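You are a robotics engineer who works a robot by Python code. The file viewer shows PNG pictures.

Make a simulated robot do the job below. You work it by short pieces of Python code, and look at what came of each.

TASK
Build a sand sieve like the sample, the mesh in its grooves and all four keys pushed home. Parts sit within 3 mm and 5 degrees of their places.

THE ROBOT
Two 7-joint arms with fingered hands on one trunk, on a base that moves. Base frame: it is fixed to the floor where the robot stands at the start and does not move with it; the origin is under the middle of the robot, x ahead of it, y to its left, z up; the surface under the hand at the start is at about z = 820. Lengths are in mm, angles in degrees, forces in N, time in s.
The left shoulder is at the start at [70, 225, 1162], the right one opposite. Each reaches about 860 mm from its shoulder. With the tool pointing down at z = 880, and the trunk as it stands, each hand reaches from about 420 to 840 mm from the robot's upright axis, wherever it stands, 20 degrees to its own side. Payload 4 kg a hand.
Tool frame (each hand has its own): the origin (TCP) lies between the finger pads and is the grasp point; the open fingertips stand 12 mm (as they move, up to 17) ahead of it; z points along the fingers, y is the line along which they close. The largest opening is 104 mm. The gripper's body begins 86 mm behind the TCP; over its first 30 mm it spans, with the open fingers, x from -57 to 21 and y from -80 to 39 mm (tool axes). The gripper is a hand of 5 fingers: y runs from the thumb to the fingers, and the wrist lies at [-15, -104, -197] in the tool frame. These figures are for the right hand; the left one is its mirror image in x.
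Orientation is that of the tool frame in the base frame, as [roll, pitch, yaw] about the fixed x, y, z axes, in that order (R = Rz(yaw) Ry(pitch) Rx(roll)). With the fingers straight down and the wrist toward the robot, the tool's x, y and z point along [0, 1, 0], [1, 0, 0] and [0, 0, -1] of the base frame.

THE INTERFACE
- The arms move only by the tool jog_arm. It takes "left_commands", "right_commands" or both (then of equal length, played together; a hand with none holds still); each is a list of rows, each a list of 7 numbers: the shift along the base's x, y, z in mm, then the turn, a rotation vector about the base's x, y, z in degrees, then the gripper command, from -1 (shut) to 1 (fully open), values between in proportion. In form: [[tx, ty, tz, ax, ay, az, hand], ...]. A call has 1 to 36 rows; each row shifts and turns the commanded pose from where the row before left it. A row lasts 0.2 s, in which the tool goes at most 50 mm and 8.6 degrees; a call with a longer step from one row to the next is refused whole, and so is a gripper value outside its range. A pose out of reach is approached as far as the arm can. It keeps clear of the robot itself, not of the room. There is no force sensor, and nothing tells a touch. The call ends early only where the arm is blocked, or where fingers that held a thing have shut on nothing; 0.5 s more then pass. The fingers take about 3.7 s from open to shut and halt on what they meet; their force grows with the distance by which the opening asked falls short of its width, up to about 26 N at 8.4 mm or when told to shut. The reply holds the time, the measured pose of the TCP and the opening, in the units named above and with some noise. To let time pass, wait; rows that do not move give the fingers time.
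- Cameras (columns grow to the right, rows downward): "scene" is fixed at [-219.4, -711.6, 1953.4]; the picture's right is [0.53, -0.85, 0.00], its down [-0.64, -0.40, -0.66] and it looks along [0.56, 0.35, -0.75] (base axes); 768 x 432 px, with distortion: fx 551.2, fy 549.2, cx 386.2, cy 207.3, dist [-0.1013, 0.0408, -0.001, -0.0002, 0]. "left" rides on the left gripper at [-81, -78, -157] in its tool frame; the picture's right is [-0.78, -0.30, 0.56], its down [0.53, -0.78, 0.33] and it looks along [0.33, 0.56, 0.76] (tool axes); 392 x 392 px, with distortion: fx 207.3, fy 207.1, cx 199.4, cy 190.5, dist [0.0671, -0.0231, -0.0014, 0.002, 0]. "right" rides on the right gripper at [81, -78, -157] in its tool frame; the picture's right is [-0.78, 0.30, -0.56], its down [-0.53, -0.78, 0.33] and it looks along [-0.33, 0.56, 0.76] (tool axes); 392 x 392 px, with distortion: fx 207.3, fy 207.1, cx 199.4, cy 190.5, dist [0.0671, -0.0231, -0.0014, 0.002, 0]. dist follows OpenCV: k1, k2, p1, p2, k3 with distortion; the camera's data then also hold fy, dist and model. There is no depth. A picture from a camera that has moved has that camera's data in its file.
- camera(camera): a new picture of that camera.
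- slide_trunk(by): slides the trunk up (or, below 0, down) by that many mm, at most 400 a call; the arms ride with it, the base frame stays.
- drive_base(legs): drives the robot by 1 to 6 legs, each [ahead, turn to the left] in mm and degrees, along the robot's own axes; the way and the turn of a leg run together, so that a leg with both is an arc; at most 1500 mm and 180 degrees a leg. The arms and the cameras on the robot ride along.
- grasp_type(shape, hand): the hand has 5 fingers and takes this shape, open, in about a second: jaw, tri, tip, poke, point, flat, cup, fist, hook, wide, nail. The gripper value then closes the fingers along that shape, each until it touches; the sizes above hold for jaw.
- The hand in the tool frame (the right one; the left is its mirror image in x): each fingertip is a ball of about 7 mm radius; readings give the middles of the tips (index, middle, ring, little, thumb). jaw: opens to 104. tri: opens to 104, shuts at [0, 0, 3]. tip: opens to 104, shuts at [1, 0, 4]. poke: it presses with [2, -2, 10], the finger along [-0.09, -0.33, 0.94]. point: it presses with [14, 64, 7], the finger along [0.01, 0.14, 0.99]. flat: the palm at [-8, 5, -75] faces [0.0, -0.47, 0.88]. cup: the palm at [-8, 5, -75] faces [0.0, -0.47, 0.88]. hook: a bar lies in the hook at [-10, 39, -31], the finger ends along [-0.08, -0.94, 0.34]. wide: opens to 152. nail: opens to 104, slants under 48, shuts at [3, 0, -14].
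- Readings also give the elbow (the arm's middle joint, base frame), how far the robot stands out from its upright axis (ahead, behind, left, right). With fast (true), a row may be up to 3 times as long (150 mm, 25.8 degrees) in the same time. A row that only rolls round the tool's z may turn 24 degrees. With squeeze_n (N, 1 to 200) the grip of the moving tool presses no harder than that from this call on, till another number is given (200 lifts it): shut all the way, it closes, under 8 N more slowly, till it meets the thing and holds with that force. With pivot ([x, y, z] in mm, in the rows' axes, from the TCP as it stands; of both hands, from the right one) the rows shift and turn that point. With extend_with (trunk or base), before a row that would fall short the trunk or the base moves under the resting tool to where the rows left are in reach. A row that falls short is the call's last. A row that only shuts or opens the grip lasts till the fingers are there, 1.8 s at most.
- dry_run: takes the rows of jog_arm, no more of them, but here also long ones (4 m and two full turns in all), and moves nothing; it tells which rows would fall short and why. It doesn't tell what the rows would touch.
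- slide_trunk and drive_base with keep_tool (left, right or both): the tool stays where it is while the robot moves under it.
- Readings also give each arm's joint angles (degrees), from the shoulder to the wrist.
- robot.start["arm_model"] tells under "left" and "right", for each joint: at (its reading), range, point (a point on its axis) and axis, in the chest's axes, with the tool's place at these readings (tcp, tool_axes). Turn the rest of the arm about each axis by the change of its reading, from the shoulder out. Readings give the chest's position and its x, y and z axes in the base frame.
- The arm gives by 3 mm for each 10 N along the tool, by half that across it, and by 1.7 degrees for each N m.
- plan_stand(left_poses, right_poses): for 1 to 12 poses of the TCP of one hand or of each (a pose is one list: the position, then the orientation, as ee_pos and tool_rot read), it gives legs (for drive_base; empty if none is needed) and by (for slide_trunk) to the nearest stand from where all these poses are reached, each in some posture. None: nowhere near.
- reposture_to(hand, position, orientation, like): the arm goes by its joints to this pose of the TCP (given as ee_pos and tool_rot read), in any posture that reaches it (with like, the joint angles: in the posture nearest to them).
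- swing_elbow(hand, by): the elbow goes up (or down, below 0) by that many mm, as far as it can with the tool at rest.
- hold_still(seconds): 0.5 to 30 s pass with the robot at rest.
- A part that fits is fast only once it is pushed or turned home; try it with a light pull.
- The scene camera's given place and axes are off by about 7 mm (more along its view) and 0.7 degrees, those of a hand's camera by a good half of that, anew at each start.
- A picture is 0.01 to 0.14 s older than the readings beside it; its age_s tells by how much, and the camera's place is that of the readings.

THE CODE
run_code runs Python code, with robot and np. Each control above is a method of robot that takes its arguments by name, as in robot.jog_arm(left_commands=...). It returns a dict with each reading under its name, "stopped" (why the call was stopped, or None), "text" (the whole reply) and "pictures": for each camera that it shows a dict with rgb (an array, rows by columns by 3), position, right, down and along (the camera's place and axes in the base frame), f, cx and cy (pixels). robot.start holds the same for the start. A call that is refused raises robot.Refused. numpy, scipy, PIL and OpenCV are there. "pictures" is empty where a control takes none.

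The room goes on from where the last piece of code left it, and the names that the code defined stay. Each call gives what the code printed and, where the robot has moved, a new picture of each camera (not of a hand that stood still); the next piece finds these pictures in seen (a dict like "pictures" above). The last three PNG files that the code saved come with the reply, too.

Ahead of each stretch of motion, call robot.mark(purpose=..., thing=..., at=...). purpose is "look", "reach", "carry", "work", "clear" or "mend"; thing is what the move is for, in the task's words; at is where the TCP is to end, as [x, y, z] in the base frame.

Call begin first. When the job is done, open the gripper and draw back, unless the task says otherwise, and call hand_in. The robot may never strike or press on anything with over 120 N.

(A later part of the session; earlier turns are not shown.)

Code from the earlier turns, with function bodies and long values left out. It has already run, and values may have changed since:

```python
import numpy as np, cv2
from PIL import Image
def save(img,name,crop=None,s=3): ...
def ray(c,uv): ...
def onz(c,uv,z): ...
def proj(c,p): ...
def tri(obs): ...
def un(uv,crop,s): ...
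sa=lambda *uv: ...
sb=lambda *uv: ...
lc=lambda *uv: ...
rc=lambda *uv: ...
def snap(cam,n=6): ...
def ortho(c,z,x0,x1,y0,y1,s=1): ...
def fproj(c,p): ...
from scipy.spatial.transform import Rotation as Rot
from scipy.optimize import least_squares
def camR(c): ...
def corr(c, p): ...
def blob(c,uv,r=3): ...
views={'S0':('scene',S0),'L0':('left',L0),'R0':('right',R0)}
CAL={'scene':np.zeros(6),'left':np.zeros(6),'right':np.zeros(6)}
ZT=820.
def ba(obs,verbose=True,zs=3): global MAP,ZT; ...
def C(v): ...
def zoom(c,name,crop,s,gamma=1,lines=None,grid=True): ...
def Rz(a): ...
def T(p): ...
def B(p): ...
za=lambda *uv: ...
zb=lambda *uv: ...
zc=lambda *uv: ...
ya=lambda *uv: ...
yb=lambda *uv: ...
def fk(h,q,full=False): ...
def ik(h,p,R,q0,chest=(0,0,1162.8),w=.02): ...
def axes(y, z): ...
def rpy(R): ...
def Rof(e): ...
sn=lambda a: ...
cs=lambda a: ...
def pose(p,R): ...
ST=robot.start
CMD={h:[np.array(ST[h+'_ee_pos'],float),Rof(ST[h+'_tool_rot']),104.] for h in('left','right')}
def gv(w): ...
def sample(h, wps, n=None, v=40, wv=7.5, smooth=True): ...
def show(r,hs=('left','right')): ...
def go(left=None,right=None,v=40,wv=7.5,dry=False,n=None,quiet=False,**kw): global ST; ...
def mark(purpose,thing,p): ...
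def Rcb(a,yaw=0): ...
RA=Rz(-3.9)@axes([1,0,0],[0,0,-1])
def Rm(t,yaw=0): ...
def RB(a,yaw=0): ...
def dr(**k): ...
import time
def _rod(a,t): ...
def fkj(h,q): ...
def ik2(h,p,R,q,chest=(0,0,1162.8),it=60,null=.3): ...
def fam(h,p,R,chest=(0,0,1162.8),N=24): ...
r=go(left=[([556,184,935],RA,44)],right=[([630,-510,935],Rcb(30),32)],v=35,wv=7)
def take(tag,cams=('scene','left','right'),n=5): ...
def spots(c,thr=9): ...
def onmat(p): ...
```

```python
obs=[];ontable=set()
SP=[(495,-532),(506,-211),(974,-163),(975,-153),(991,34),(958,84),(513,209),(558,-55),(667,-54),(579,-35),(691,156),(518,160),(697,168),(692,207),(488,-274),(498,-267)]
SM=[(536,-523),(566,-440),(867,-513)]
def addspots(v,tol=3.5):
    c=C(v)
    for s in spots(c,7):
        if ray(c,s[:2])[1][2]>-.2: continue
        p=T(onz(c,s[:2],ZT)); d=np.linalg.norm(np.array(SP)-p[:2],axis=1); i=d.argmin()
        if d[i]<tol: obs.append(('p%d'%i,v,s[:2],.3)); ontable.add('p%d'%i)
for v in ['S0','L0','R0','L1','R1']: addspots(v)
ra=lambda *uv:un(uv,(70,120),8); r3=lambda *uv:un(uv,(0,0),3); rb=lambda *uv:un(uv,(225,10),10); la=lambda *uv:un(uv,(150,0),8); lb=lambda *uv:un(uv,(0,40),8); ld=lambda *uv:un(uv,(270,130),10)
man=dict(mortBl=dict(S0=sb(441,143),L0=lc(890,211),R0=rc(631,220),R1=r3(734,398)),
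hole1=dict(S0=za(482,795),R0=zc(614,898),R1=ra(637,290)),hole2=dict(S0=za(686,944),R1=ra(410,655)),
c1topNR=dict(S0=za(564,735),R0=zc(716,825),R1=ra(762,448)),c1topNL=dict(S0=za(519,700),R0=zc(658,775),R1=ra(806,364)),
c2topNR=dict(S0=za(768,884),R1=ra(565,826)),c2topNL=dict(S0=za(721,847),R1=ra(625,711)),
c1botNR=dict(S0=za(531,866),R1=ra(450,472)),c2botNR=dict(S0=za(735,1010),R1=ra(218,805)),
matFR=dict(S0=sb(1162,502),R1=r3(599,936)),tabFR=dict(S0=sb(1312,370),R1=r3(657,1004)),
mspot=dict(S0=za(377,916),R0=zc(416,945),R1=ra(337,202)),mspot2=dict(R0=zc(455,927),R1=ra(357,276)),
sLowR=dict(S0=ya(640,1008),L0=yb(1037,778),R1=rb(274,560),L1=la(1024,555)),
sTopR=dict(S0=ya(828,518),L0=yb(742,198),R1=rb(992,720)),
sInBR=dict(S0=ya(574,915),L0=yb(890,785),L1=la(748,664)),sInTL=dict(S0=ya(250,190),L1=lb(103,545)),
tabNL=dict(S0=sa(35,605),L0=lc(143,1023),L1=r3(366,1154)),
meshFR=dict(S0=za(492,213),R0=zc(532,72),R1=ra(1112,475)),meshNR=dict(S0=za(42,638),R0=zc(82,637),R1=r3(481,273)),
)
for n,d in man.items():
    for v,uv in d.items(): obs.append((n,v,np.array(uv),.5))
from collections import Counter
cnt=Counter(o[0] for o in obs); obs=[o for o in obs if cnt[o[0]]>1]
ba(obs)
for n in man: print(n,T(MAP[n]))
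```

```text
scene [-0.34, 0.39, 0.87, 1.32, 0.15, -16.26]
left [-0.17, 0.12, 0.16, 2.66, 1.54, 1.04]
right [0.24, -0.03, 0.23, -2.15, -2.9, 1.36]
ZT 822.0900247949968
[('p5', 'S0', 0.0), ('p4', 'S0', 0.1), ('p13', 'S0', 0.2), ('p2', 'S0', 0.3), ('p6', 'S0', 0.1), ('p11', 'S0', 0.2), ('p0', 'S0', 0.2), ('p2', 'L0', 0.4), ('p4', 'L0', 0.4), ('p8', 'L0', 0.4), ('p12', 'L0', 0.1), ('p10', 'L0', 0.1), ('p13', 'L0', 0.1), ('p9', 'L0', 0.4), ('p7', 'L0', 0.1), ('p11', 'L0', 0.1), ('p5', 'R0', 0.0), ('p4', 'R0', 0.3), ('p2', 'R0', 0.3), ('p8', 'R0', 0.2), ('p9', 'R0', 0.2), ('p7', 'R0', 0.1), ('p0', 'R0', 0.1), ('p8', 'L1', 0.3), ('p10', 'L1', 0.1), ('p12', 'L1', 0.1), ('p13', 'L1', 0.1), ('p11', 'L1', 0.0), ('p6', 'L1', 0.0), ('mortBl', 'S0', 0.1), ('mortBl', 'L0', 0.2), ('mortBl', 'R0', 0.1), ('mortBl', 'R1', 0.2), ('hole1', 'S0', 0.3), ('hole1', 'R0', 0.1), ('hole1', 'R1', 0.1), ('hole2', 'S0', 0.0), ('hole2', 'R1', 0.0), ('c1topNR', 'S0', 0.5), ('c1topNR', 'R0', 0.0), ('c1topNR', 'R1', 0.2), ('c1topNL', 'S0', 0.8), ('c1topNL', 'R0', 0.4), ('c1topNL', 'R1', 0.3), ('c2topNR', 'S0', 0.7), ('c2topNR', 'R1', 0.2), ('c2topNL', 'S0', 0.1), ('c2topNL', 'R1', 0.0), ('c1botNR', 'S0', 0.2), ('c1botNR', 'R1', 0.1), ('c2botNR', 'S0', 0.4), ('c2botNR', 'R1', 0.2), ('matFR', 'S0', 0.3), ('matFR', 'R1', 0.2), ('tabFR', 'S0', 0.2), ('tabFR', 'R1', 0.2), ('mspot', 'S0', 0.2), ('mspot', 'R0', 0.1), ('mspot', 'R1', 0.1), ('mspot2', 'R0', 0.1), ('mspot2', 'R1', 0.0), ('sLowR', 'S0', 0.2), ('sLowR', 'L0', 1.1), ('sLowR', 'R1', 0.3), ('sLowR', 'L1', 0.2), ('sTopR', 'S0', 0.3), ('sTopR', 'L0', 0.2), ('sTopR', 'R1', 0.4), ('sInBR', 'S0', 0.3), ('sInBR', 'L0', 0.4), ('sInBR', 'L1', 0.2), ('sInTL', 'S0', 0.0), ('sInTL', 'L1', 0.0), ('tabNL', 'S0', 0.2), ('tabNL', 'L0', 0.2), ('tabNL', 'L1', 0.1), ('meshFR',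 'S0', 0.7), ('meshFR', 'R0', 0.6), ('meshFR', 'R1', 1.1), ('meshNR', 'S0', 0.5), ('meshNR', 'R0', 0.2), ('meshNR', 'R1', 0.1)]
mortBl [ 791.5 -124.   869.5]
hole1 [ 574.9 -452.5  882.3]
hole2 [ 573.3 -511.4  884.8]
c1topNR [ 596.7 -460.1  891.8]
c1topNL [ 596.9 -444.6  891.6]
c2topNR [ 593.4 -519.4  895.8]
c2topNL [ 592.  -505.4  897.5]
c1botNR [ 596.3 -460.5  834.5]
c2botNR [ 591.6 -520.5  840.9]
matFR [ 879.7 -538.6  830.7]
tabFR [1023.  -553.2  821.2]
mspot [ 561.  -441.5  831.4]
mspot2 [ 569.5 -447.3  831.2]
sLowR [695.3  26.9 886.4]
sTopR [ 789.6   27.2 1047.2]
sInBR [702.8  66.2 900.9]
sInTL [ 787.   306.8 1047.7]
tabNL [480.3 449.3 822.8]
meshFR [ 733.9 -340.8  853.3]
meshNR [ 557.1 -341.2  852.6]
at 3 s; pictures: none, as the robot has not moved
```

```python
from scipy.ndimage import map_coordinates
X_,Y_,Z_=np.eye(3)
def boxedges(lo,hi):
    E=[]
    for ax in range(3):
        o=[i for i in range(3) if i!=ax]
        for s0 in(0,1):
            for s1 in(0,1):
                a=np.array(lo,float);b=np.array(lo,float);b[ax]=hi[ax]
                for i,s in zip(o,(s0,s1)):
                    if s: a[i]=b[i]=hi[i]
                E.append((a,b))
    return E
def poly(ps,closed=True):
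    ps=[np.array(p,float) for p in ps]; return [(ps[i],ps[(i+1)%len(ps)]) for i in range(len(ps) if closed else len(ps)-1)]
D=dict(L=320,t=16,H=61.5,m=256,mw=18,mz0=27,mz1=51,gz0=12,gz1=16,gd=6, s=168,tc=16,Hc=61.5,tz0=28,tz1=51,e=133,ch=6,h0=100,h1=112,hw=9, ma=178,mb=250,mt=4,mf=12, matx=356,maty=460,matz=8.3, kw=18,kt=9,kh=30)
def m_side(d):
    t,L,H=d['t']/2,d['L']/2,d['H']; E=boxedges((-t,-L,0),(t,L,H)); m,w=d['m']/2,d['mw']/2
    for s in(-1,1):
        for x in(-t,t): E+=poly([(x,s*m-w,d['mz0']),(x,s*m+w,d['mz0']),(x,s*m+w,d['mz1']),(x,s*m-w,d['mz1'])])
    Bx=[((-t,-L,0),(t,L,d['mz0'])),((-t,-L,d['mz1']),(t,L,H)),((-t,-m+w,0),(t,m-w,H)),((-t,-L,0),(t,-m-w,H)),((-t,m+w,0),(t,L,H))]
    X=[(np.array([-t,-L,z]),np.array([-t,L,z])) for z in(d['gz0'],d['gz1'])]
    return E,Bx,X
def m_cross(d):
    s,t,H=d['s']/2,d['tc']/2,d['Hc']; z0,z1=d['tz0'],d['tz1']; e=d['e']; c=e-d['ch']; E=[];X=[]; k=d.get('ck',2.)
    for y in(-t,t):
        E+=poly([(-c,y,z0),(-s,y,z0),(-s,y,0),(s,y,0),(s,y,z0),(c,y,z0)],False)+poly([(-c,y,z1),(-s,y,z1),(-s,y,H),(s,y,H),(s,y,z1),(c,y,z1)],False)
    for g in(-1,1):
        for z in(0,z1,H): E+=poly([(g*s,-t,z),(g*s,t,z)],False)
        w=d['hw']/2; E+=poly([(g*d['h0'],-w,z1),(g*d['h1'],-w,z1),(g*d['h1'],w,z1),(g*d['h0'],w,z1)])
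        E+=poly([(g*e,-t+k,z0+k),(g*e,t-k,z0+k),(g*e,t-k,z1-k),(g*e,-t+k,z1-k)])
        for sy in(-1,1):
            X+=poly([(g*c,sy*t,z0),(g*e,sy*(t-k),z0+k)],False)+poly([(g*c,sy*t,z1),(g*e,sy*(t-k),z1-k)],False)
    return E,[((-s,-t,0),(s,t,H)),((-c,-t,z0),(c,t,z1)),((-e,-t+k,z0+k),(e,t-k,z1-k))],X
def m_mesh(d):
    a,b,f=d['ma']/2,d['mb']/2,d['mf']; lo,hi=(-a,-b,-d['mt']),(a,b,0)
    return boxedges(lo,hi)+poly([(-a+f,-b+f,0),(a-f,-b+f,0),(a-f,b-f,0),(-a+f,b-f,0)]),[(lo,hi)],[]
def m_mat(d):
    lo,hi=(-d['matx']/2,-d['maty']/2,-d['matz']),(d['matx']/2,d['maty']/2,0); return boxedges(lo,hi),[(lo,hi)],[]
def m_key(d):
    lo,hi=(-d['kw']/2,-d['kt']/2,-d['kh']),(d['kw']/2,d['kt']/2,0); return boxedges(lo,hi),[(lo,hi)],[]
MOD=dict(A=m_side,B=m_side,c1=m_cross,c2=m_cross,mesh=m_mesh,mat=m_mat,k1=m_key,k2=m_key,k3=m_key,k4=m_key)
def PR(x): return Rot.from_euler('xyz',x[3:6],degrees=True).as_matrix()
def W(x,p): return B(np.array(p)@PR(x).T+x[:3])     # part -> base
def visible(c,pts,scene,d):
    o=np.array(c['position']); vis=np.ones(len(pts),bool)
    for n,x in scene.items():
        R=PR(x); oo=(T(o)-x[:3])@R; pp=(T(pts)-x[:3])@R; dd=pp-oo; dd[np.abs(dd)<1e-9]=1e-9
        for lo,hi in MOD[n](d)[1]:
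            t0=(np.array(lo)+.05-oo)/dd; t1=(np.array(hi)-.05-oo)/dd
            tn=np.minimum(t0,t1).max(1); tf=np.maximum(t0,t1).min(1)
            vis&=~((tn<tf)&(tn<1)&(tf>0))
    return vis&(((pts-o)@np.array(c['along']))>20)
def overlay(v,scene,name,crop=None,s=3,gamma=.75,d=None,pts=None,only=None):
    d=d or D; c=C(v); crop=crop or (0,0,c['rgb'].shape[1],c['rgb'].shape[0]); zoom(c,name,crop,s,gamma); img=np.array(Image.open(name))
    for n,x in scene.items():
        if only and n not in only: continue
        E,_,X=MOD[n](d)
        for k,(a,b) in enumerate(E+X):
            t=np.linspace(0,1,max(3,int(np.linalg.norm(b-a)/1.5)))[:,None]; p=W(x,a*(1-t)+b*t); p=p[visible(c,p,scene,d)]
            if len(p):
                for q in (fproj(c,p)-crop[:2]+.5)*s-.5:
                    if abs(q).max()<5000: cv2.circle(img,(int(q[0]*16),int(q[1]*16)),12,(0,255,255) if k<len(E) else (255,0,255),-1,cv2.LINE_AA,4)
    if pts is not None:
        for q in (np.array(pts)-crop[:2]+.5)*s-.5: cv2.circle(img,(int(q[0]*16),int(q[1]*16)),24,(255,0,0),-1,cv2.LINE_AA,4)
    Image.fromarray(img).save(name)
def handmask(v):
    k,c=views[v]
    if 'hm' not in c:
        f=c['rgbf']; m=((f.max(2)<115)&(f[...,2]>=f[...,0]-7)&(f[...,1]-f[...,0]<12))|((f[...,2]-f[...,0]>12)&(f[...,2]>f[...,1]+6))
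        m=cv2.morphologyEx(m.astype(np.uint8),cv2.MORPH_OPEN,np.ones((5,5))); c['hm']=cv2.dilate(m,np.ones((5,5)))>0
    return c['hm']
def match(v,scene,n,d,rad=2.5,step=2.5,ming=3.):
    c=C(v); x=scene[n]; E=MOD[n](d)[0]; c0=views[v][1]
    if 'lin' not in c0: c0['lin']=cv2.GaussianBlur(c0['rgbf'],(0,0),.5)
    I=c0['lin']; hm=handmask(v); ei=[];tt=[];allp=[];alle=[]
    for i,(a,b) in enumerate(E):
        ww=W(x,[a,b]); l=min(np.linalg.norm(np.diff(fproj(c,ww),axis=0)),500)
        t=np.linspace(0,1,int(l*2)+2)[:,None]; allp.append(ww[0]*(1-t)+ww[1]*t); alle+= [i]*len(t)
        if l<4.5: continue
        k=min(40,max(1,int((l-3.5)/step))); t=(1.75+(np.arange(k)+.5)*(l-3.5)/k)/l; ei+=[i]*k; tt+=list(t)
    if not ei: return None
    allp=np.concatenate(allp); vs=visible(c,allp,scene,d); alle=np.array(alle)[vs]; alluv=fproj(c,allp[vs])
    ei=np.array(ei);tt=np.array(tt)[:,None]; EA=np.array(E); pl=EA[ei,0]*(1-tt)+EA[ei,1]*tt; p=W(x,pl)
    uv=fproj(c,p); tg=fproj(c,W(x,pl+1e-3*(EA[ei,1]-EA[ei,0])))-uv; tg/=np.linalg.norm(tg,axis=1)[:,None]+1e-12; nr=np.c_[-tg[:,1],tg[:,0]]
    ok=visible(c,p,scene,d)&(uv.min(1)>4)&(uv[:,0]<I.shape[1]-5)&(uv[:,1]<I.shape[0]-5)
    out=[]; ss=np.arange(-rad-1.5,rad+1.51,.25)
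    for j in np.nonzero(ok)[0]:
        if n!='mesh' and hm[int(uv[j,1]),int(uv[j,0])]: continue
        o=alluv[alle!=ei[j]]-uv[j]
        if len(o) and ((np.abs(o@tg[j])<.6)&(np.abs(o@nr[j])<2.2)).any(): continue
        q=uv[j]+ss[:,None]*nr[j]; pr=np.mean([np.stack([map_coordinates(I[...,k],(q+tg[j]*u)[:,::-1].T,order=1) for k in range(3)],1) for u in(-.8,0,.8)],0)
        g=np.linalg.norm(pr[4:]-pr[:-4],axis=1); s2=ss[2:-2]; k=(g*np.exp(-.5*(s2/rad)**2)).argmax()
        while 0<k<len(g)-1 and max(g[k-1],g[k+1])>g[k]: k+=1 if g[k+1]>g[k-1] else -1
        if g[k]<ming or abs(s2[k])>rad: continue
        wv=np.clip(g-.6*g[k],0,None)*(np.abs(s2-s2[k])<=1.5); s0=(wv*s2).sum()/wv.sum()
        out.append((ei[j],tt[j,0],*(uv[j]+s0*nr[j]),*nr[j],min(1,g[k]/15)))
    return np.array(out) if out else None
def eres(c,x,E,M):
    EA=np.array(E); i=M[:,0].astype(int); t=M[:,1:2]
    return ((fproj(c,W(x,EA[i,0]*(1-t)+EA[i,1]*t))-M[:,2:4])*M[:,4:6]).sum(1)*M[:,6]
ZM=ZT+8.3
SC=dict(A=np.array([556,186.5,ZT,0,0,-3.9]),B=np.array([799.5,-252,ZM,0,0,0]),c1=np.array([680.5,-452.4,ZM,0,0,0]),c2=np.array([680.5,-510.5,ZM,0,0,0]),mesh=np.array([645.5,-216.5,853,0,0,0]),mat=np.array([702,-309,ZM,0,0,0]))
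overlay('R1',SC,'a.png',(60,60,280,300),5); overlay('L1',SC,'b.png',(110,0,392,310),4); overlay('R0',SC,'c.png',(10,50,270,300),5)
```

```text
at 3 s; pictures: a.png, b.png, c.png
```

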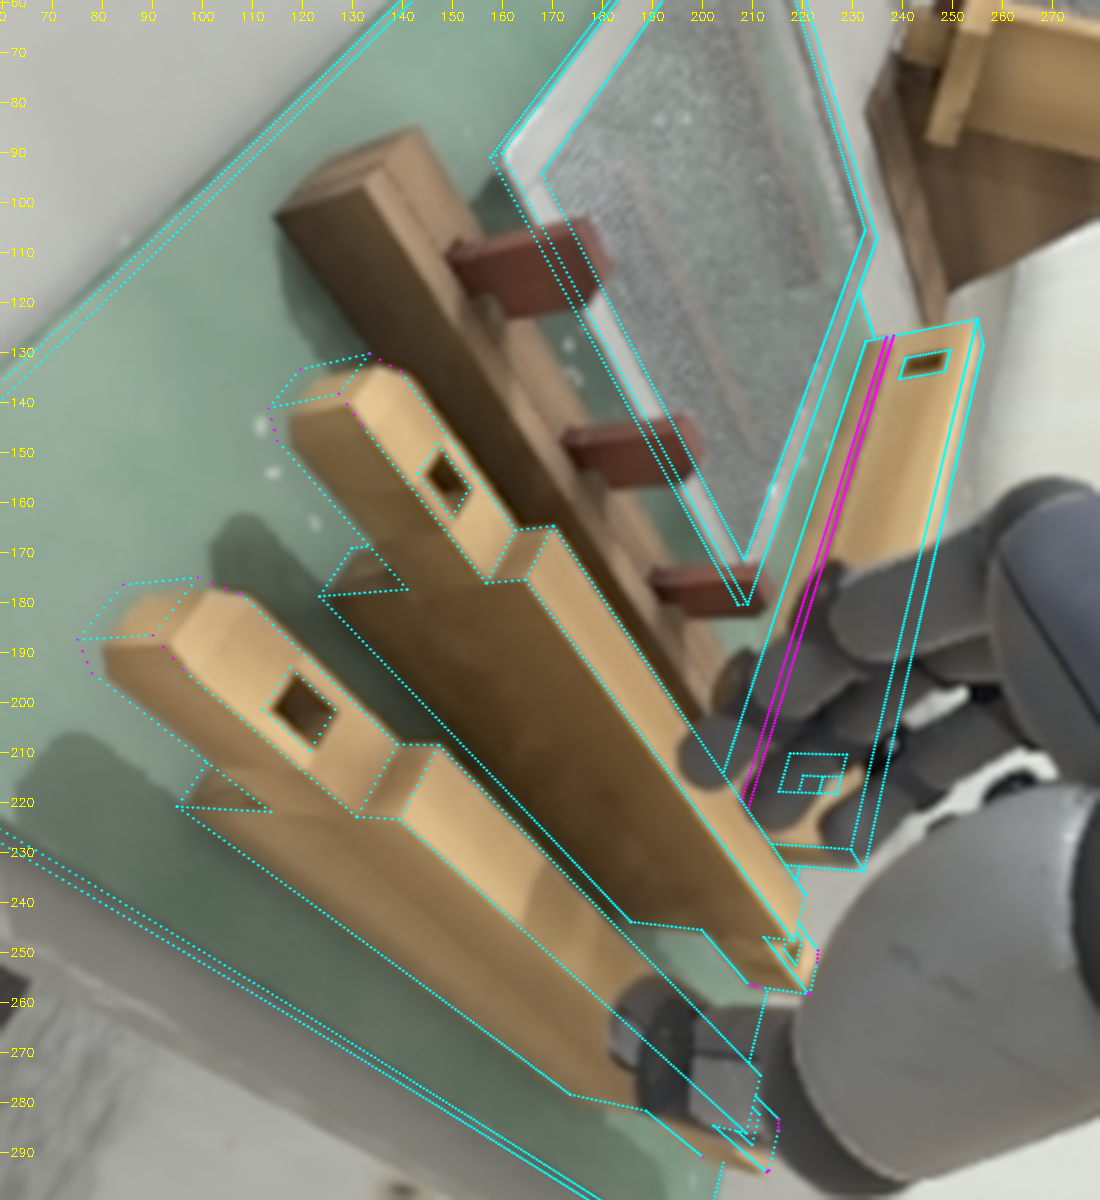

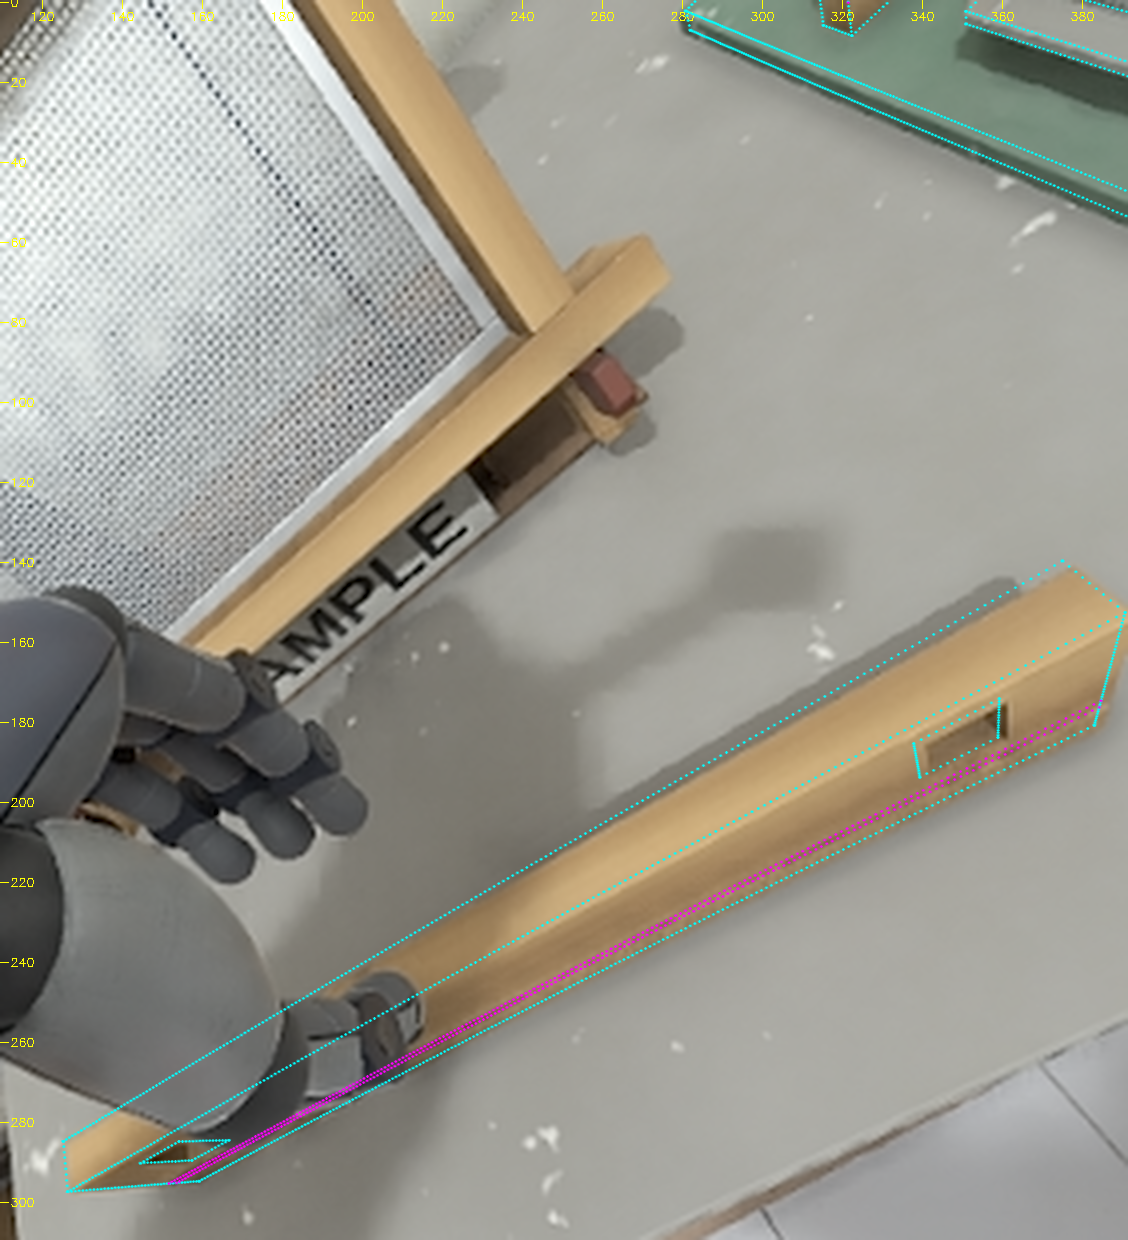

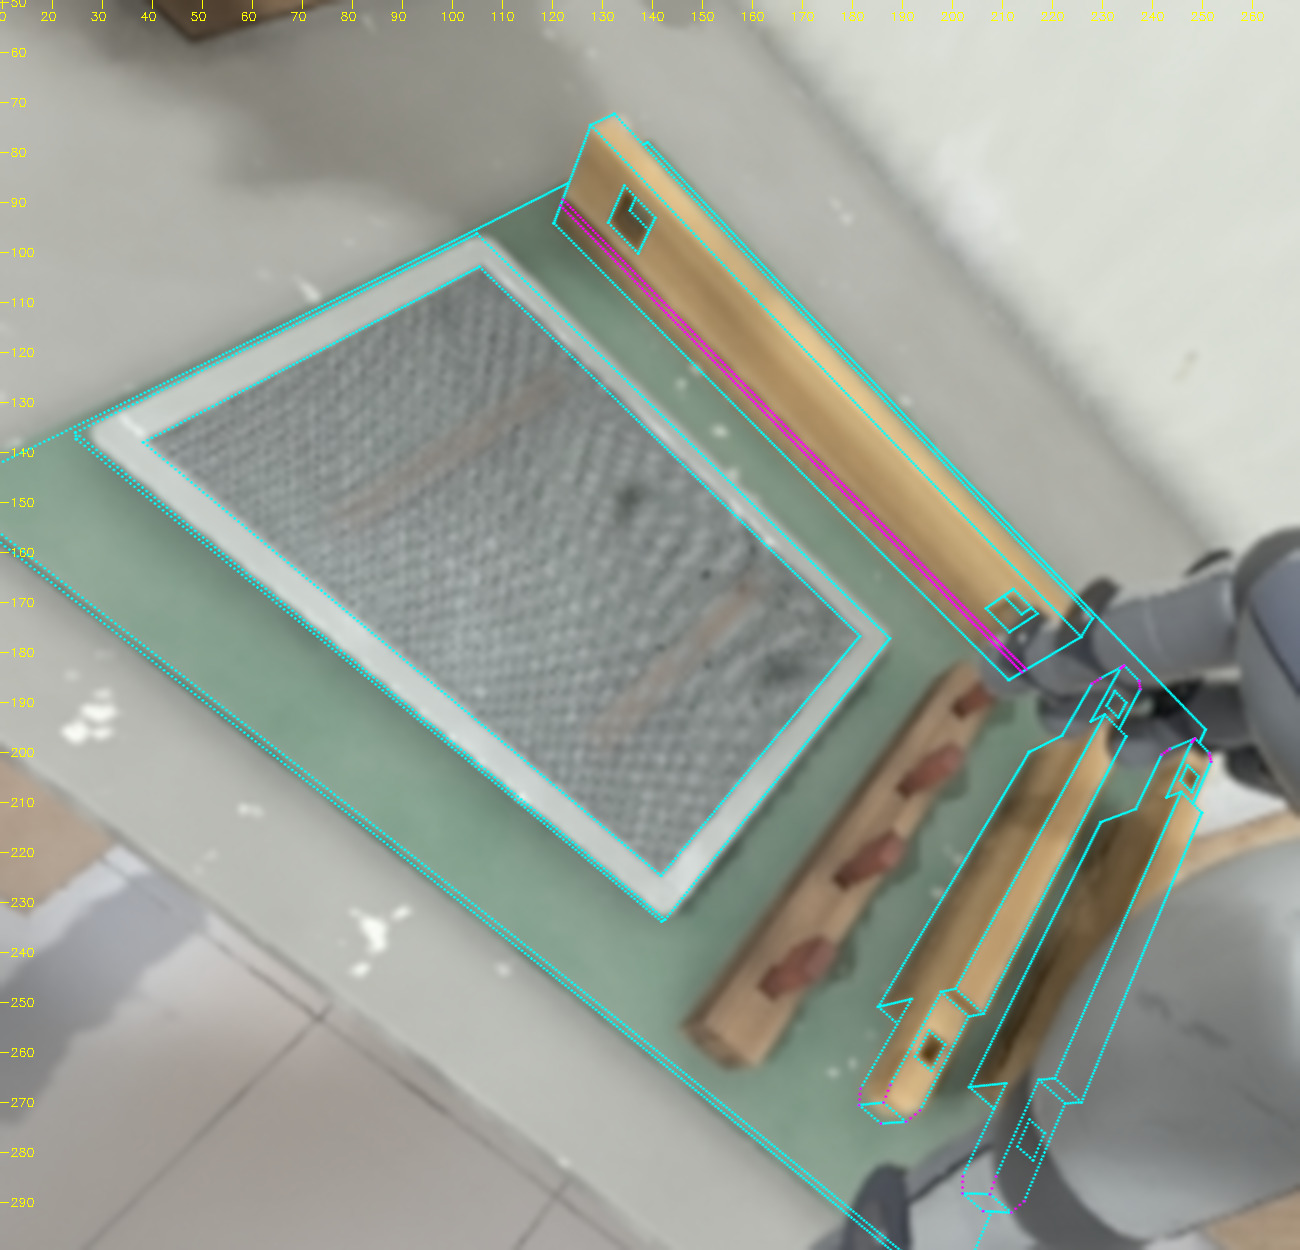

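```python
D.update(e=130,ck=2.,mz0=29,mz1=50,mw=17,h0=101,h1=111,hw=8,tz0=30,s=166,mb=248,ma=176); SC['A'][:2]+=[-.5,-2]
VD={}   # small per-view pose corrections (reading noise)
def C(v):
    c=corr(views[v][1],CAL[views[v][0]]); return corr(c,VD[v]) if v in VD else c
def joint(vs,dk,iters=3,rad=2.5):
    global ZT
    pn=sorted({o[0] for o in obs if o[0] in ontable or o[0] in('mspot','mspot2','sTopR','sInBR','sInTL','tabNL','tabFR')}); ob=[o for o in obs if o[0] in pn]; ix={n:i for i,n in enumerate(pn)}
    hv=[v for v in vs if v[0]!='S']; names=list(SC)
    for it in range(iters):
        Ms={(v,n):match(v,SC,n,D,rad if it==0 else 1.5) for v in vs for n in names}; Ms={k:m for k,m in Ms.items() if m is not None}
        x0=np.r_[CAL['scene'],CAL['left'],CAL['right'],ZT,SC['mesh'][2],[D[k] for k in dk],np.ravel([SC[n][[0,1,5]] for n in names]),np.ravel([VD.get(v,np.zeros(6)) for v in hv]),np.ravel([MAP[n] for n in pn])]
        def unp(x):
            cal={'scene':x[:6],'left':x[6:12],'right':x[12:18]}; zt=x[18]; i=20; d=dict(D); d.update(zip(dk,x[i:i+len(dk)])); i+=len(dk); sc={}
            for n in names:
                sc[n]=np.array([x[i],x[i+1],zt if n=='A' else x[19] if n=='mesh' else zt+d['matz'],0,0,x[i+2]]); i+=3
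            vd={}
            for v in hv: vd[v]=x[i:i+6]; i+=6
            return cal,zt,d,sc,vd,x[i:].reshape(-1,3)
        def f(x):
            cal,zt,d,sc,vd,Pn=unp(x); cs={v:corr(corr(views[v][1],cal[views[v][0]]),vd.get(v,np.zeros(6))) for v in set(vs)|{o[1] for o in ob}}
            Es={m:m(d)[0] for m in {MOD[n] for n in names}}
            r=[eres(cs[v],sc[n],Es[MOD[n]],M)/.6 for (v,n),M in Ms.items()]
            r+=[(fproj(cs[v],Pn[ix[n]])[0]-uv)/s for n,v,uv,s in ob]
            r+=[x[:6]/np.r_[[.5]*3,5,5,10],x[6:12]/np.r_[[.3]*3,2.5,2.5,4],x[12:18]/np.r_[[.3]*3,2.5,2.5,4],[(zt-820)/4],[(Pn[ix[n],2]-zt)/.2 for n in pn if n in ontable],[(d[k]-D[k])/3 for k in dk]]
            r+=[vd[v]/np.r_[[.04]*3,[.15]*3] for v in hv]
            return np.concatenate(r)
        s=least_squares(f,x0,loss='cauchy',f_scale=1.2,max_nfev=12)
        cal,ZT,d,sc,vd,Pn=unp(s.x); CAL.update(cal); D.update(d); SC.update(sc); VD.update(vd); MAP.update(zip(pn,Pn))
    for k in CAL: print(k,CAL[k].round(2).tolist())
    print('ZT',ZT,{k:round(float(v),1) for k,v in D.items()}); print({n:x.round(2).tolist() for n,x in SC.items()}); print({v:x.round(2).tolist() for v,x in VD.items()})
    print({k:(len(M),round(float(np.median(np.abs(eres(C(k[0]),SC[k[1]],MOD[k[1]](D)[0],M)))),2)) for k,M in Ms.items()})
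t=time.time()
DK=['L','t','H','m','mw','mz0','mz1','s','tc','Hc','tz0','tz1','e','ck','h0','h1','hw','ma','mb','mt','mf','matx','maty','matz']
joint(['S0','S1','L0','R0','L1','R1'],DK); print(time.time()-t)
overlay('R1',SC,'a.png',(60,60,280,300),5)
def face(v,x,o,a,b,la_,lb_,s=5,enh=True):
    c=C(v); A,Bb=np.meshgrid(np.arange(0,la_,1/s),np.arange(lb_,0,-1/s)); p=np.array(o)+A[...,None]*np.array(a)+Bb[...,None]*np.array(b)
    uv=fproj(c,W(x,p.reshape(-1,3))).reshape(*A.shape,2).astype(np.float32); im=cv2.remap(c['rgbf'],uv[...,0],uv[...,1],cv2.INTER_CUBIC)
    if enh:
        g=np.log(np.clip(im,1,None)+10); g=g-.75*cv2.GaussianBlur(g,(0,0),8*s); im=128+(g-g.mean())*330
    return np.clip(im,0,255).astype(np.uint8)
Image.fromarray(np.vstack([face('R1',SC['c1'],(-110,-8,-10),X_,Z_,220,80,4),face('R1',SC['c2'],(-110,-8,-10),X_,Z_,220,80,4),face('R0',SC['c1'],(-110,8,-10),X_,Z_,220,80,4),face('R0',SC['c2'],(-110,8,-10),X_,Z_,220,80,4)])).save('b.png')
```

```text
scene [-0.44, 0.46, 1.0, -0.36, -2.55, -15.87]
left [0.09, 0.33, 0.18, 1.9, 2.0, 0.71]
right [0.23, 0.17, 0.3, -3.8, -2.74, 1.49]
ZT 823.5176702603273 {'L': 320.3, 't': 16.1, 'H': 59.0, 'm': 256.2, 'mw': 17.2, 'mz0': 28.4, 'mz1': 50.4, 'gz0': 12.0, 'gz1': 16.0, 'gd': 6.0, 's': 169.3, 'tc': 16.4, 'Hc': 59.2, 'tz0': 27.5, 'tz1': 49.5, 'e': 130.9, 'ch': 6.0, 'h0': 100.0, 'h1': 111.6, 'hw': 8.2, 'ma': 180.2, 'mb': 250.7, 'mt': 2.2, 'mf': 12.0, 'matx': 357.2, 'maty': 460.7, 'matz': 8.1, 'kw': 18.0, 'kt': 9.0, 'kh': 30.0, 'ck': 2.5}
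{'A': [555.08, 184.87, 823.52, 0.0, 0.0, -4.27], 'B': [797.71, -253.2, 831.61, 0.0, 0.0, -0.31], 'c1': [681.26, -452.77, 831.61, 0.0, 0.0, -0.34], 'c2': [680.96, -510.95, 831.61, 0.0, 0.0, -0.28], 'mesh': [647.23, -217.01, 852.17, 0.0, 0.0, -0.34], 'mat': [702.51, -308.5, 831.61, 0.0, 0.0, -0.34]}
{'L0': [-0.19, -0.01, 0.02, -0.04, 0.01, -0.06], 'R0': [-0.01, -0.03, -0.02, -0.05, -0.01, 0.05], 'L1': [0.01, 0.01, -0.01, 0.04, -0.01, 0.06], 'R1': [0.01, 0.04, 0.02, 0.04, 0.01, -0.05]}
{('S0', 'A'): (109, 0.11), ('S0', 'B'): (105, 0.08), ('S0', 'c1'): (38, 0.06), ('S0', 'c2'): (29, 0.14), ('S0', 'mesh'): (117, 0.18), ('S0', 'mat'): (60, 0.08), ('S1', 'A'): (96, 0.11), ('S1', 'B'): (129, 0.1), ('S1', 'c1'): (15, 0.1), ('S1', 'c2'): (5, 0.07), ('S1', 'mesh'): (153, 0.18), ('S1', 'mat'): (72, 0.1), ('L0', 'A'): (80, 0.17), ('L0', 'B'): (46, 0.16), ('L0', 'mesh'): (56, 0.07), ('L0', 'mat'): (14, 0.09), ('R0', 'B'): (124, 0.07), ('R0', 'c1'): (80, 0.08), ('R0', 'c2'): (44, 0.1), ('R0', 'mesh'): (233, 0.16), ('R0', 'mat'): (58, 0.18), ('L1', 'A'): (129, 0.14), ('L1', 'B'): (4, 0.54), ('L1', 'mat'): (50, 0.07), ('R1', 'A'): (4, 0.4), ('R1', 'B'): (83, 0.2), ('R1', 'c1'): (147, 0.1), ('R1', 'c2'): (156, 0.09), ('R1', 'mesh'): (107, 0.19), ('R1', 'mat'): (24, 0.11)}
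19.266427278518677
at 3 s; pictures: a.png, b.png
```

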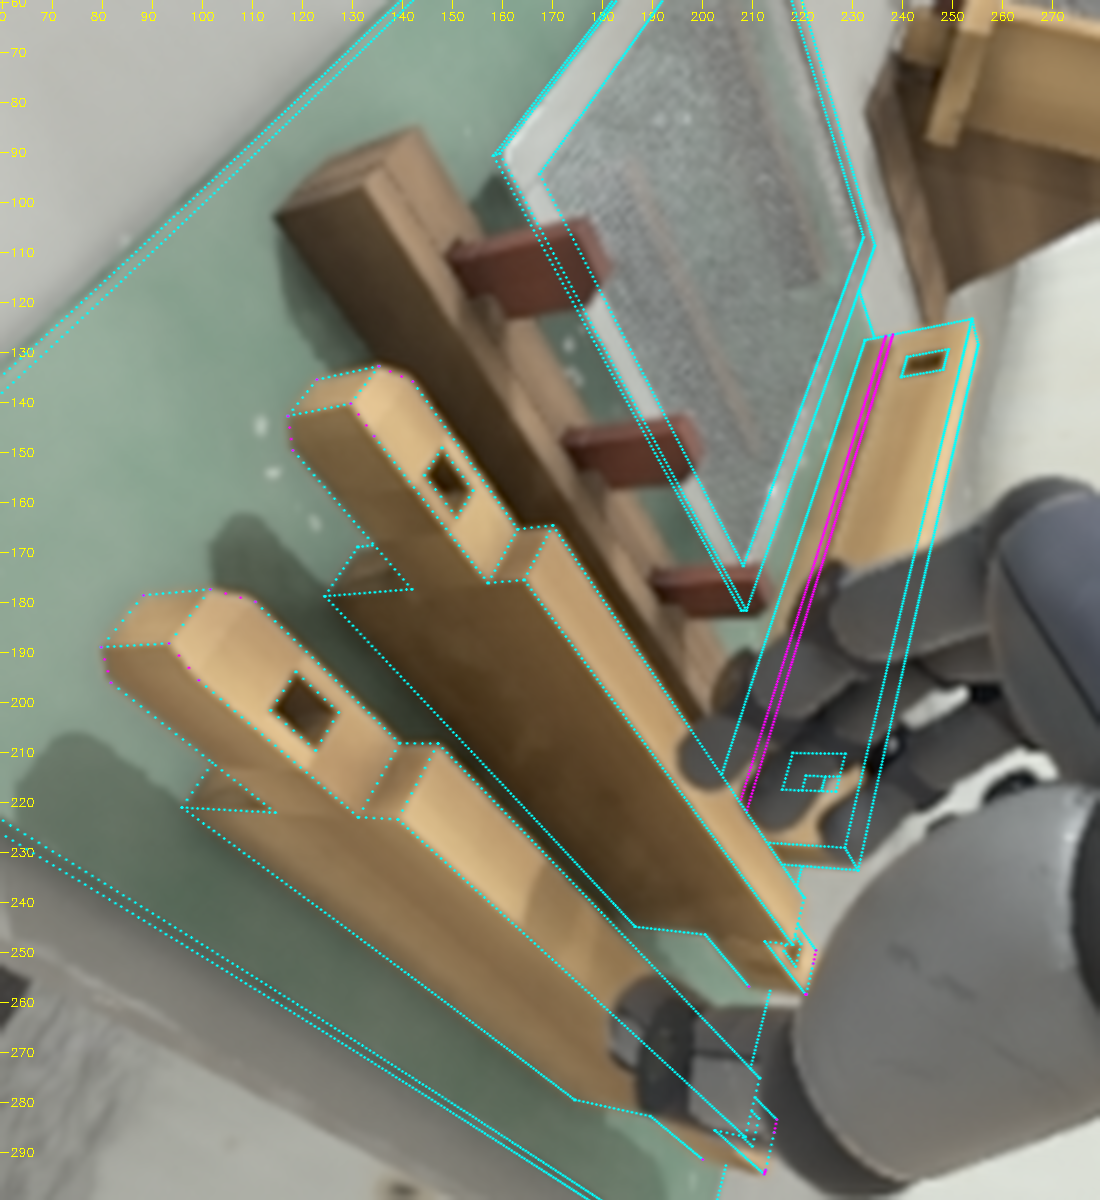

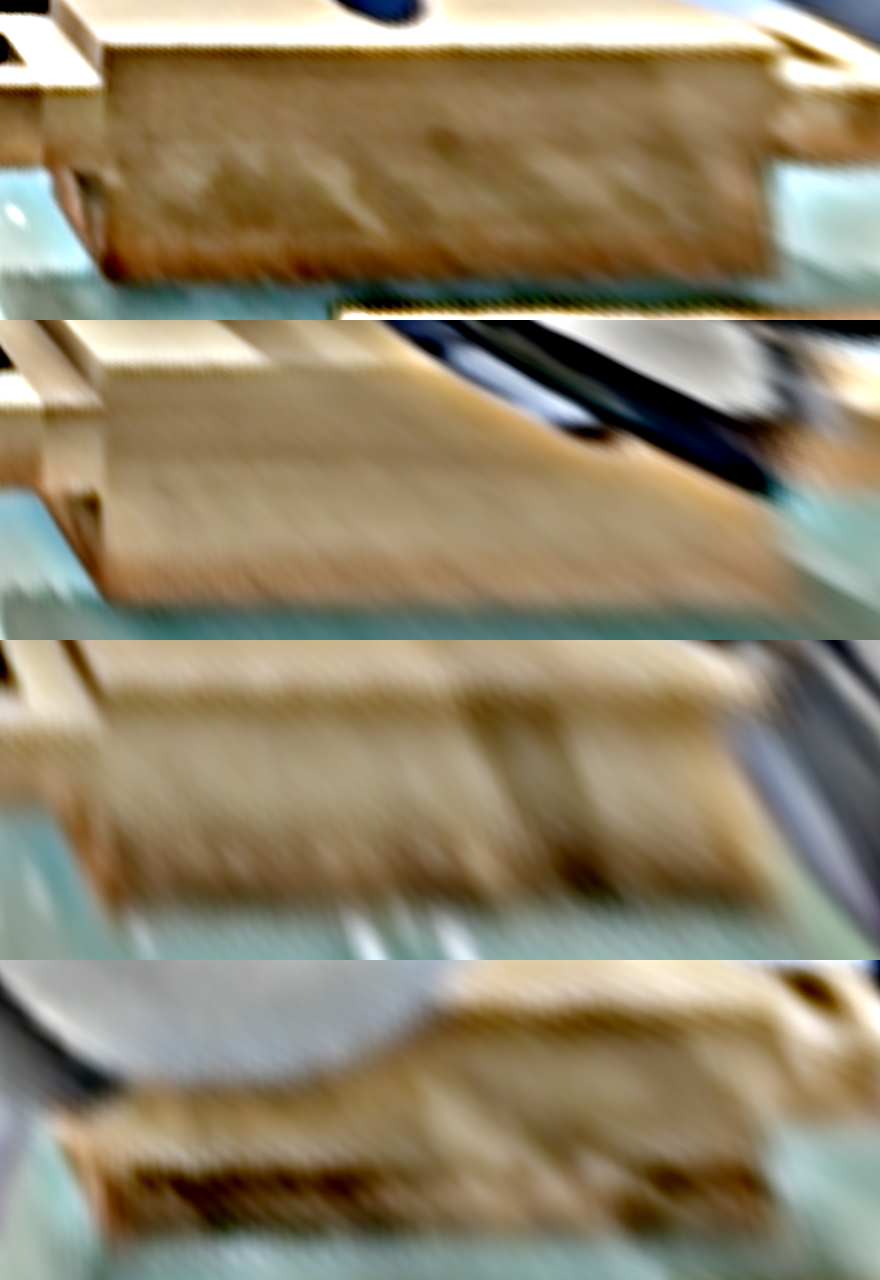

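```python
def cur(h): return T(ST[h+'_ee_pos']),Rof(ST[h+'_tool_rot'])
def rebase(*hs):
    for h in hs: CMD[h][0]=np.array(ST[h+'_ee_pos'],float); CMD[h][1]=Rof(ST[h+'_tool_rot'])
RA0=axes([1,0,0],[0,0,-1])
rebase('left','right')
mark('reach','long side and right cross bar',[650,-510.8,868])
r=go(left=[([554.5,177,899],Rz(-4.27)@RA0,44)],right=[([646,-510.8,907],Rcb(30,-.3),32)],v=20)
take(2)
overlay('R2',SC,'a.png',(0,0,300,330),4); overlay('L2',SC,'b.png',(80,0,392,330),4)
print(ST['left_fingertips'],ST['right_fingertips'])
```

```text
left T [556.4 175.9 901.5] err [ 1.9 -1.1  2.5] rot [ 0.1 -0.  -0.1] w 44.2 q [84, 32, -93, 101, -129, 64, -118]
right T [ 646.2 -510.8  905.6] err [ 0.2  0.  -1.4] rot [-0.4  0.2 -0.1] w 32.3 q [40, 60, 2, 44, 87, -92, -122]
t 3.8 chest [0.4, -0.3, 1162.8] stopped None
[[-5.7, 29.6, 4.3], [11.7, 28.8, 4.1], [27.2, 29.5, -0.1], [42.2, 32.0, -12.0], [-0.4, -29.9, 2.8]] [[6.7, 24.0, 3.7], [-10.7, 23.0, 4.6], [-26.9, 24.1, 0.0], [-42.1, 26.5, -12.2], [0.7, -23.7, 3.3]]
at 4 s; pictures: scene, right, left, a.png, b.png
```

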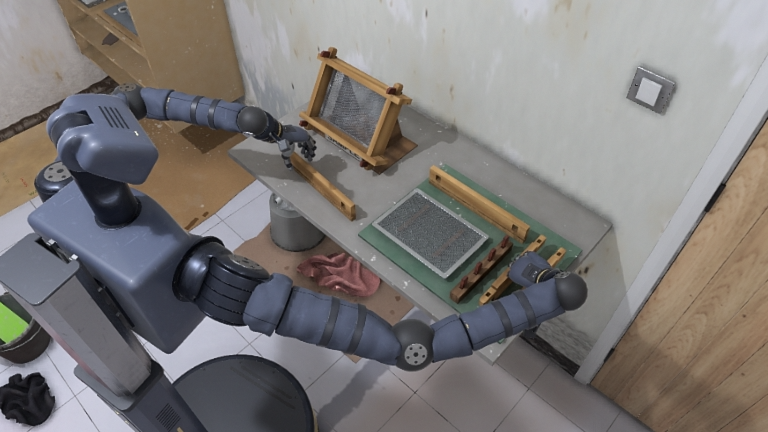

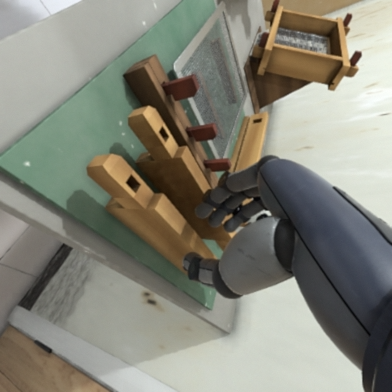

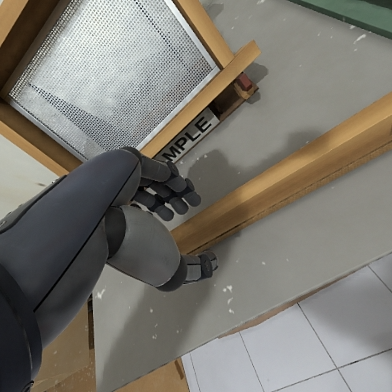

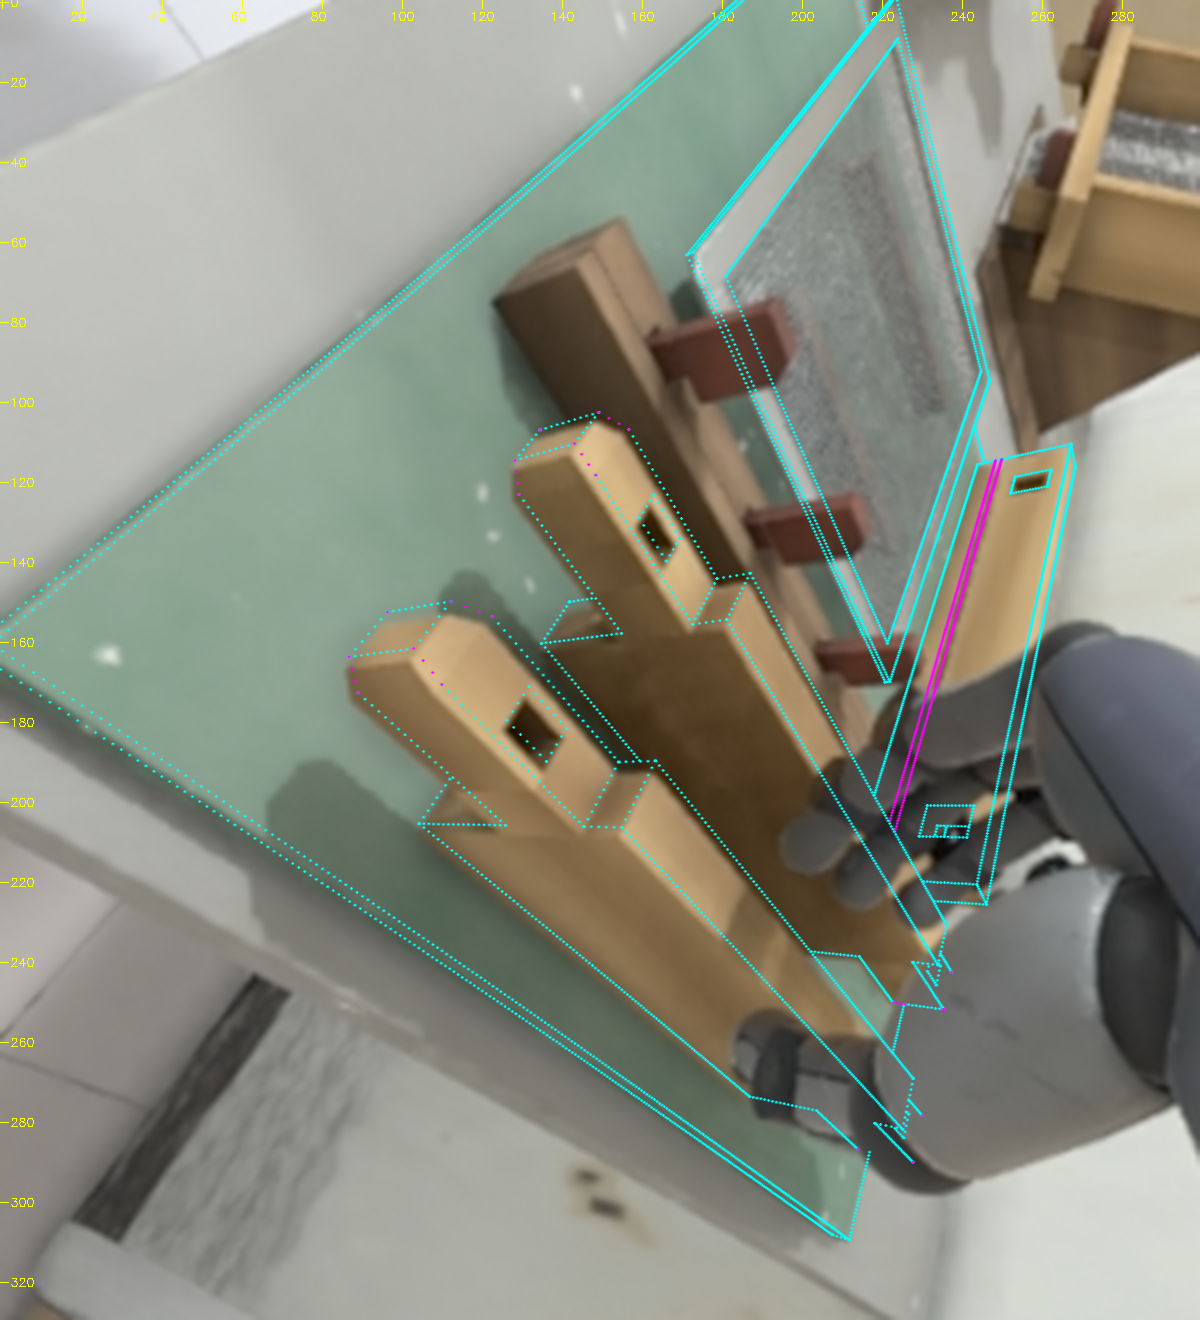

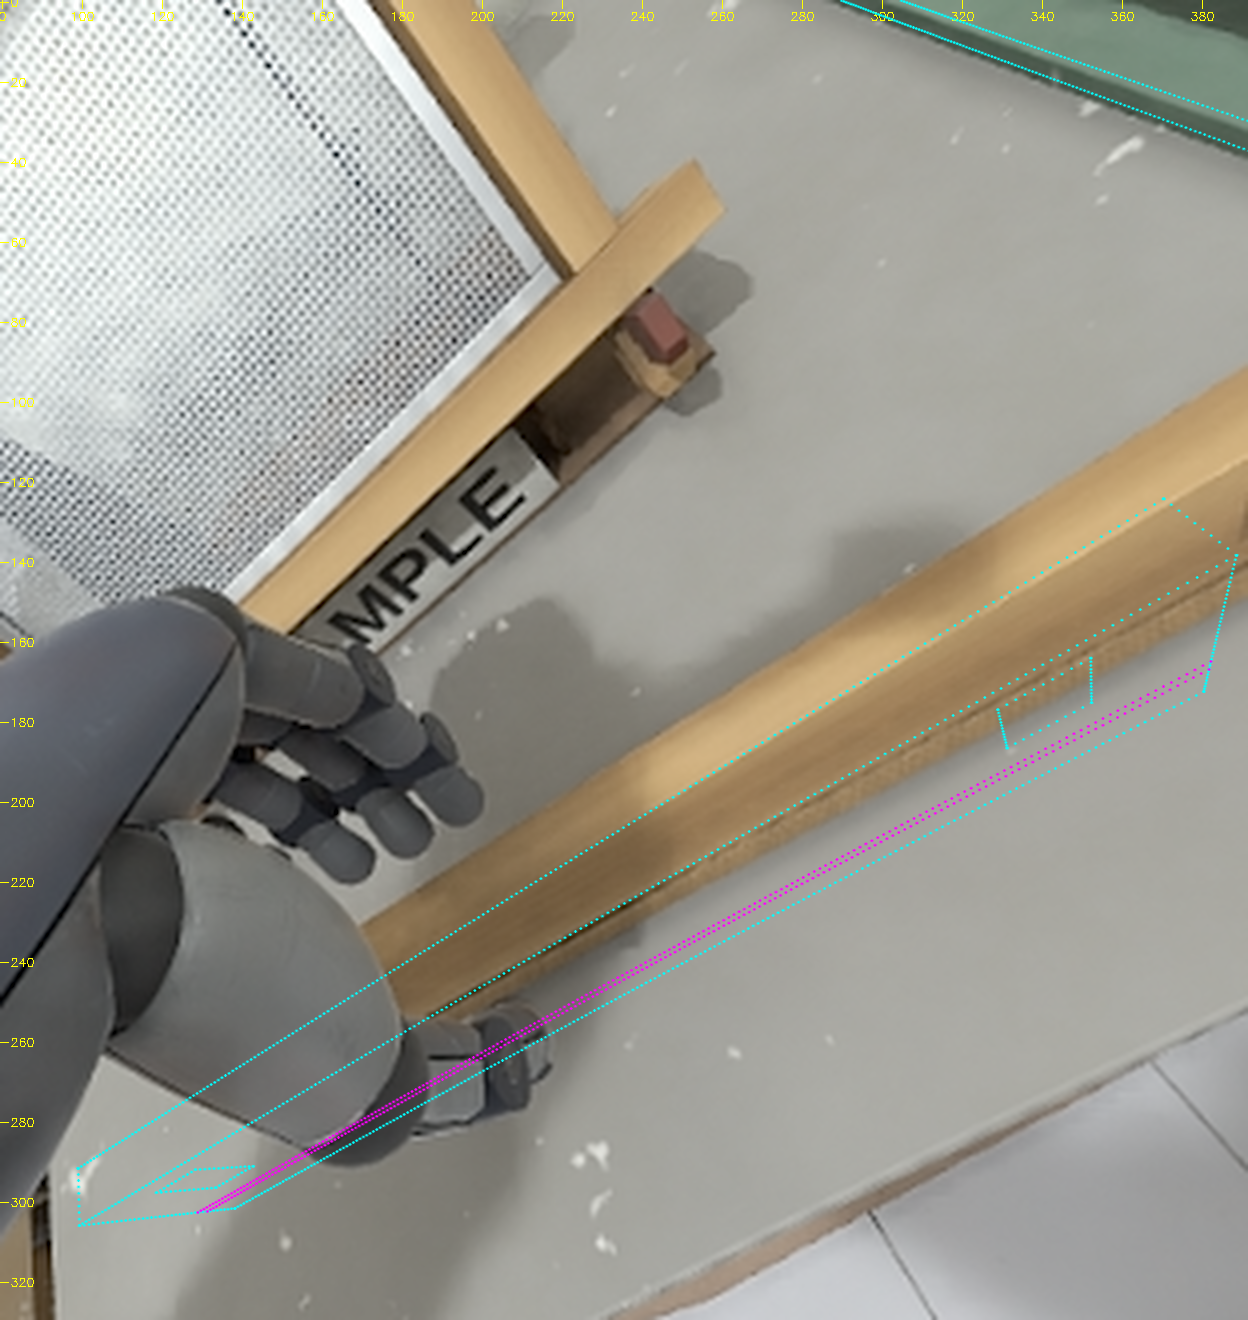

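```python
ST=robot.hold_still(seconds=0.5); show(ST); take(3)
def fit(n,vs,free=(0,1,5),rads=(6,3,1.5),x0=None,prior=None,quiet=False,scene=None):
    scene=SC if scene is None else scene
    if x0 is not None: scene[n]=np.array(x0,float)
    free=list(free); E=MOD[n](D)[0]; xp=scene[n].copy(); pr=np.array(prior if prior is not None else [30,30,30,15,15,15.])
    for rad in rads:
        Ms={v:match(v,scene,n,D,rad) for v in vs}; Ms={v:m for v,m in Ms.items() if m is not None}; cs={v:C(v) for v in Ms}
        def f(y):
            x=scene[n].copy(); x[free]=y
            return np.concatenate([eres(cs[v],x,E,M)/.5 for v,M in Ms.items()]+[((x-xp)/pr)[free]])
        s=least_squares(f,scene[n][free],loss='cauchy',f_scale=max(1,rad*.6)); scene[n]=scene[n].copy(); scene[n][free]=s.x
    if not quiet:
        sd=np.sqrt(np.diag(np.linalg.pinv(s.jac.T@s.jac)))
        print(n,scene[n].round(2).tolist(),'sd',sd.round(2).tolist(),{v:(len(M),round(float(np.median(np.abs(eres(cs[v],scene[n],E,M)))),2)) for v,M in Ms.items()})
    return scene[n].copy()
print(T(onz(C('S3'),(352,220.5),ZT)))
for v in('L2','L3','R2','R3'): print(v,views[v][1]['position'],views[v][1]['along'].round(4).tolist())
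for a,b in(('L2','L3'),('R2','R3')):
    print(cv2.phaseCorrelate(views[a][1]['rgbf'].mean(2)[:140,60:300].astype(float),views[b][1]['rgbf'].mean(2)[:140,60:300].astype(float)))
zoom(C('S3'),'a.png',(255,110,385,235),8,.8)
```

```text
left T [556.3 175.9 901.7] err [ 1.8 -1.1  2.7] rot [ 0.1 -0.  -0.1] w 44.2 q [84, 32, -93, 101, -129, 64, -118]
right T [ 646.3 -510.6  905.6] err [ 0.3  0.2 -1.4] rot [-0.3  0.  -0.2] w 32.3 q [39, 60, 2, 44, 87, -92, -122]
t 4.3 chest [0.4, -0.4, 1162.8] stopped None
[548.5 -30.  823.5]
L2 [ 482.9   -0.3 1057.1] [0.6272, 0.1651, -0.7611]
L3 [ 482.8   -0.3 1057.2] [0.6272, 0.1649, -0.7612]
R2 [ 363.4 -680.  1003.1] [0.7726, 0.3947, -0.4973]
R3 [ 363.4 -679.8 1003.1] [0.7728, 0.3942, -0.4973]
((-0.19224726839418338, -0.06163936769688405), 0.9998546067795943)
((0.13795028549120048, -0.1835151477131518), 0.9842759341489208)
at 4 s; pictures: scene, a.png
```

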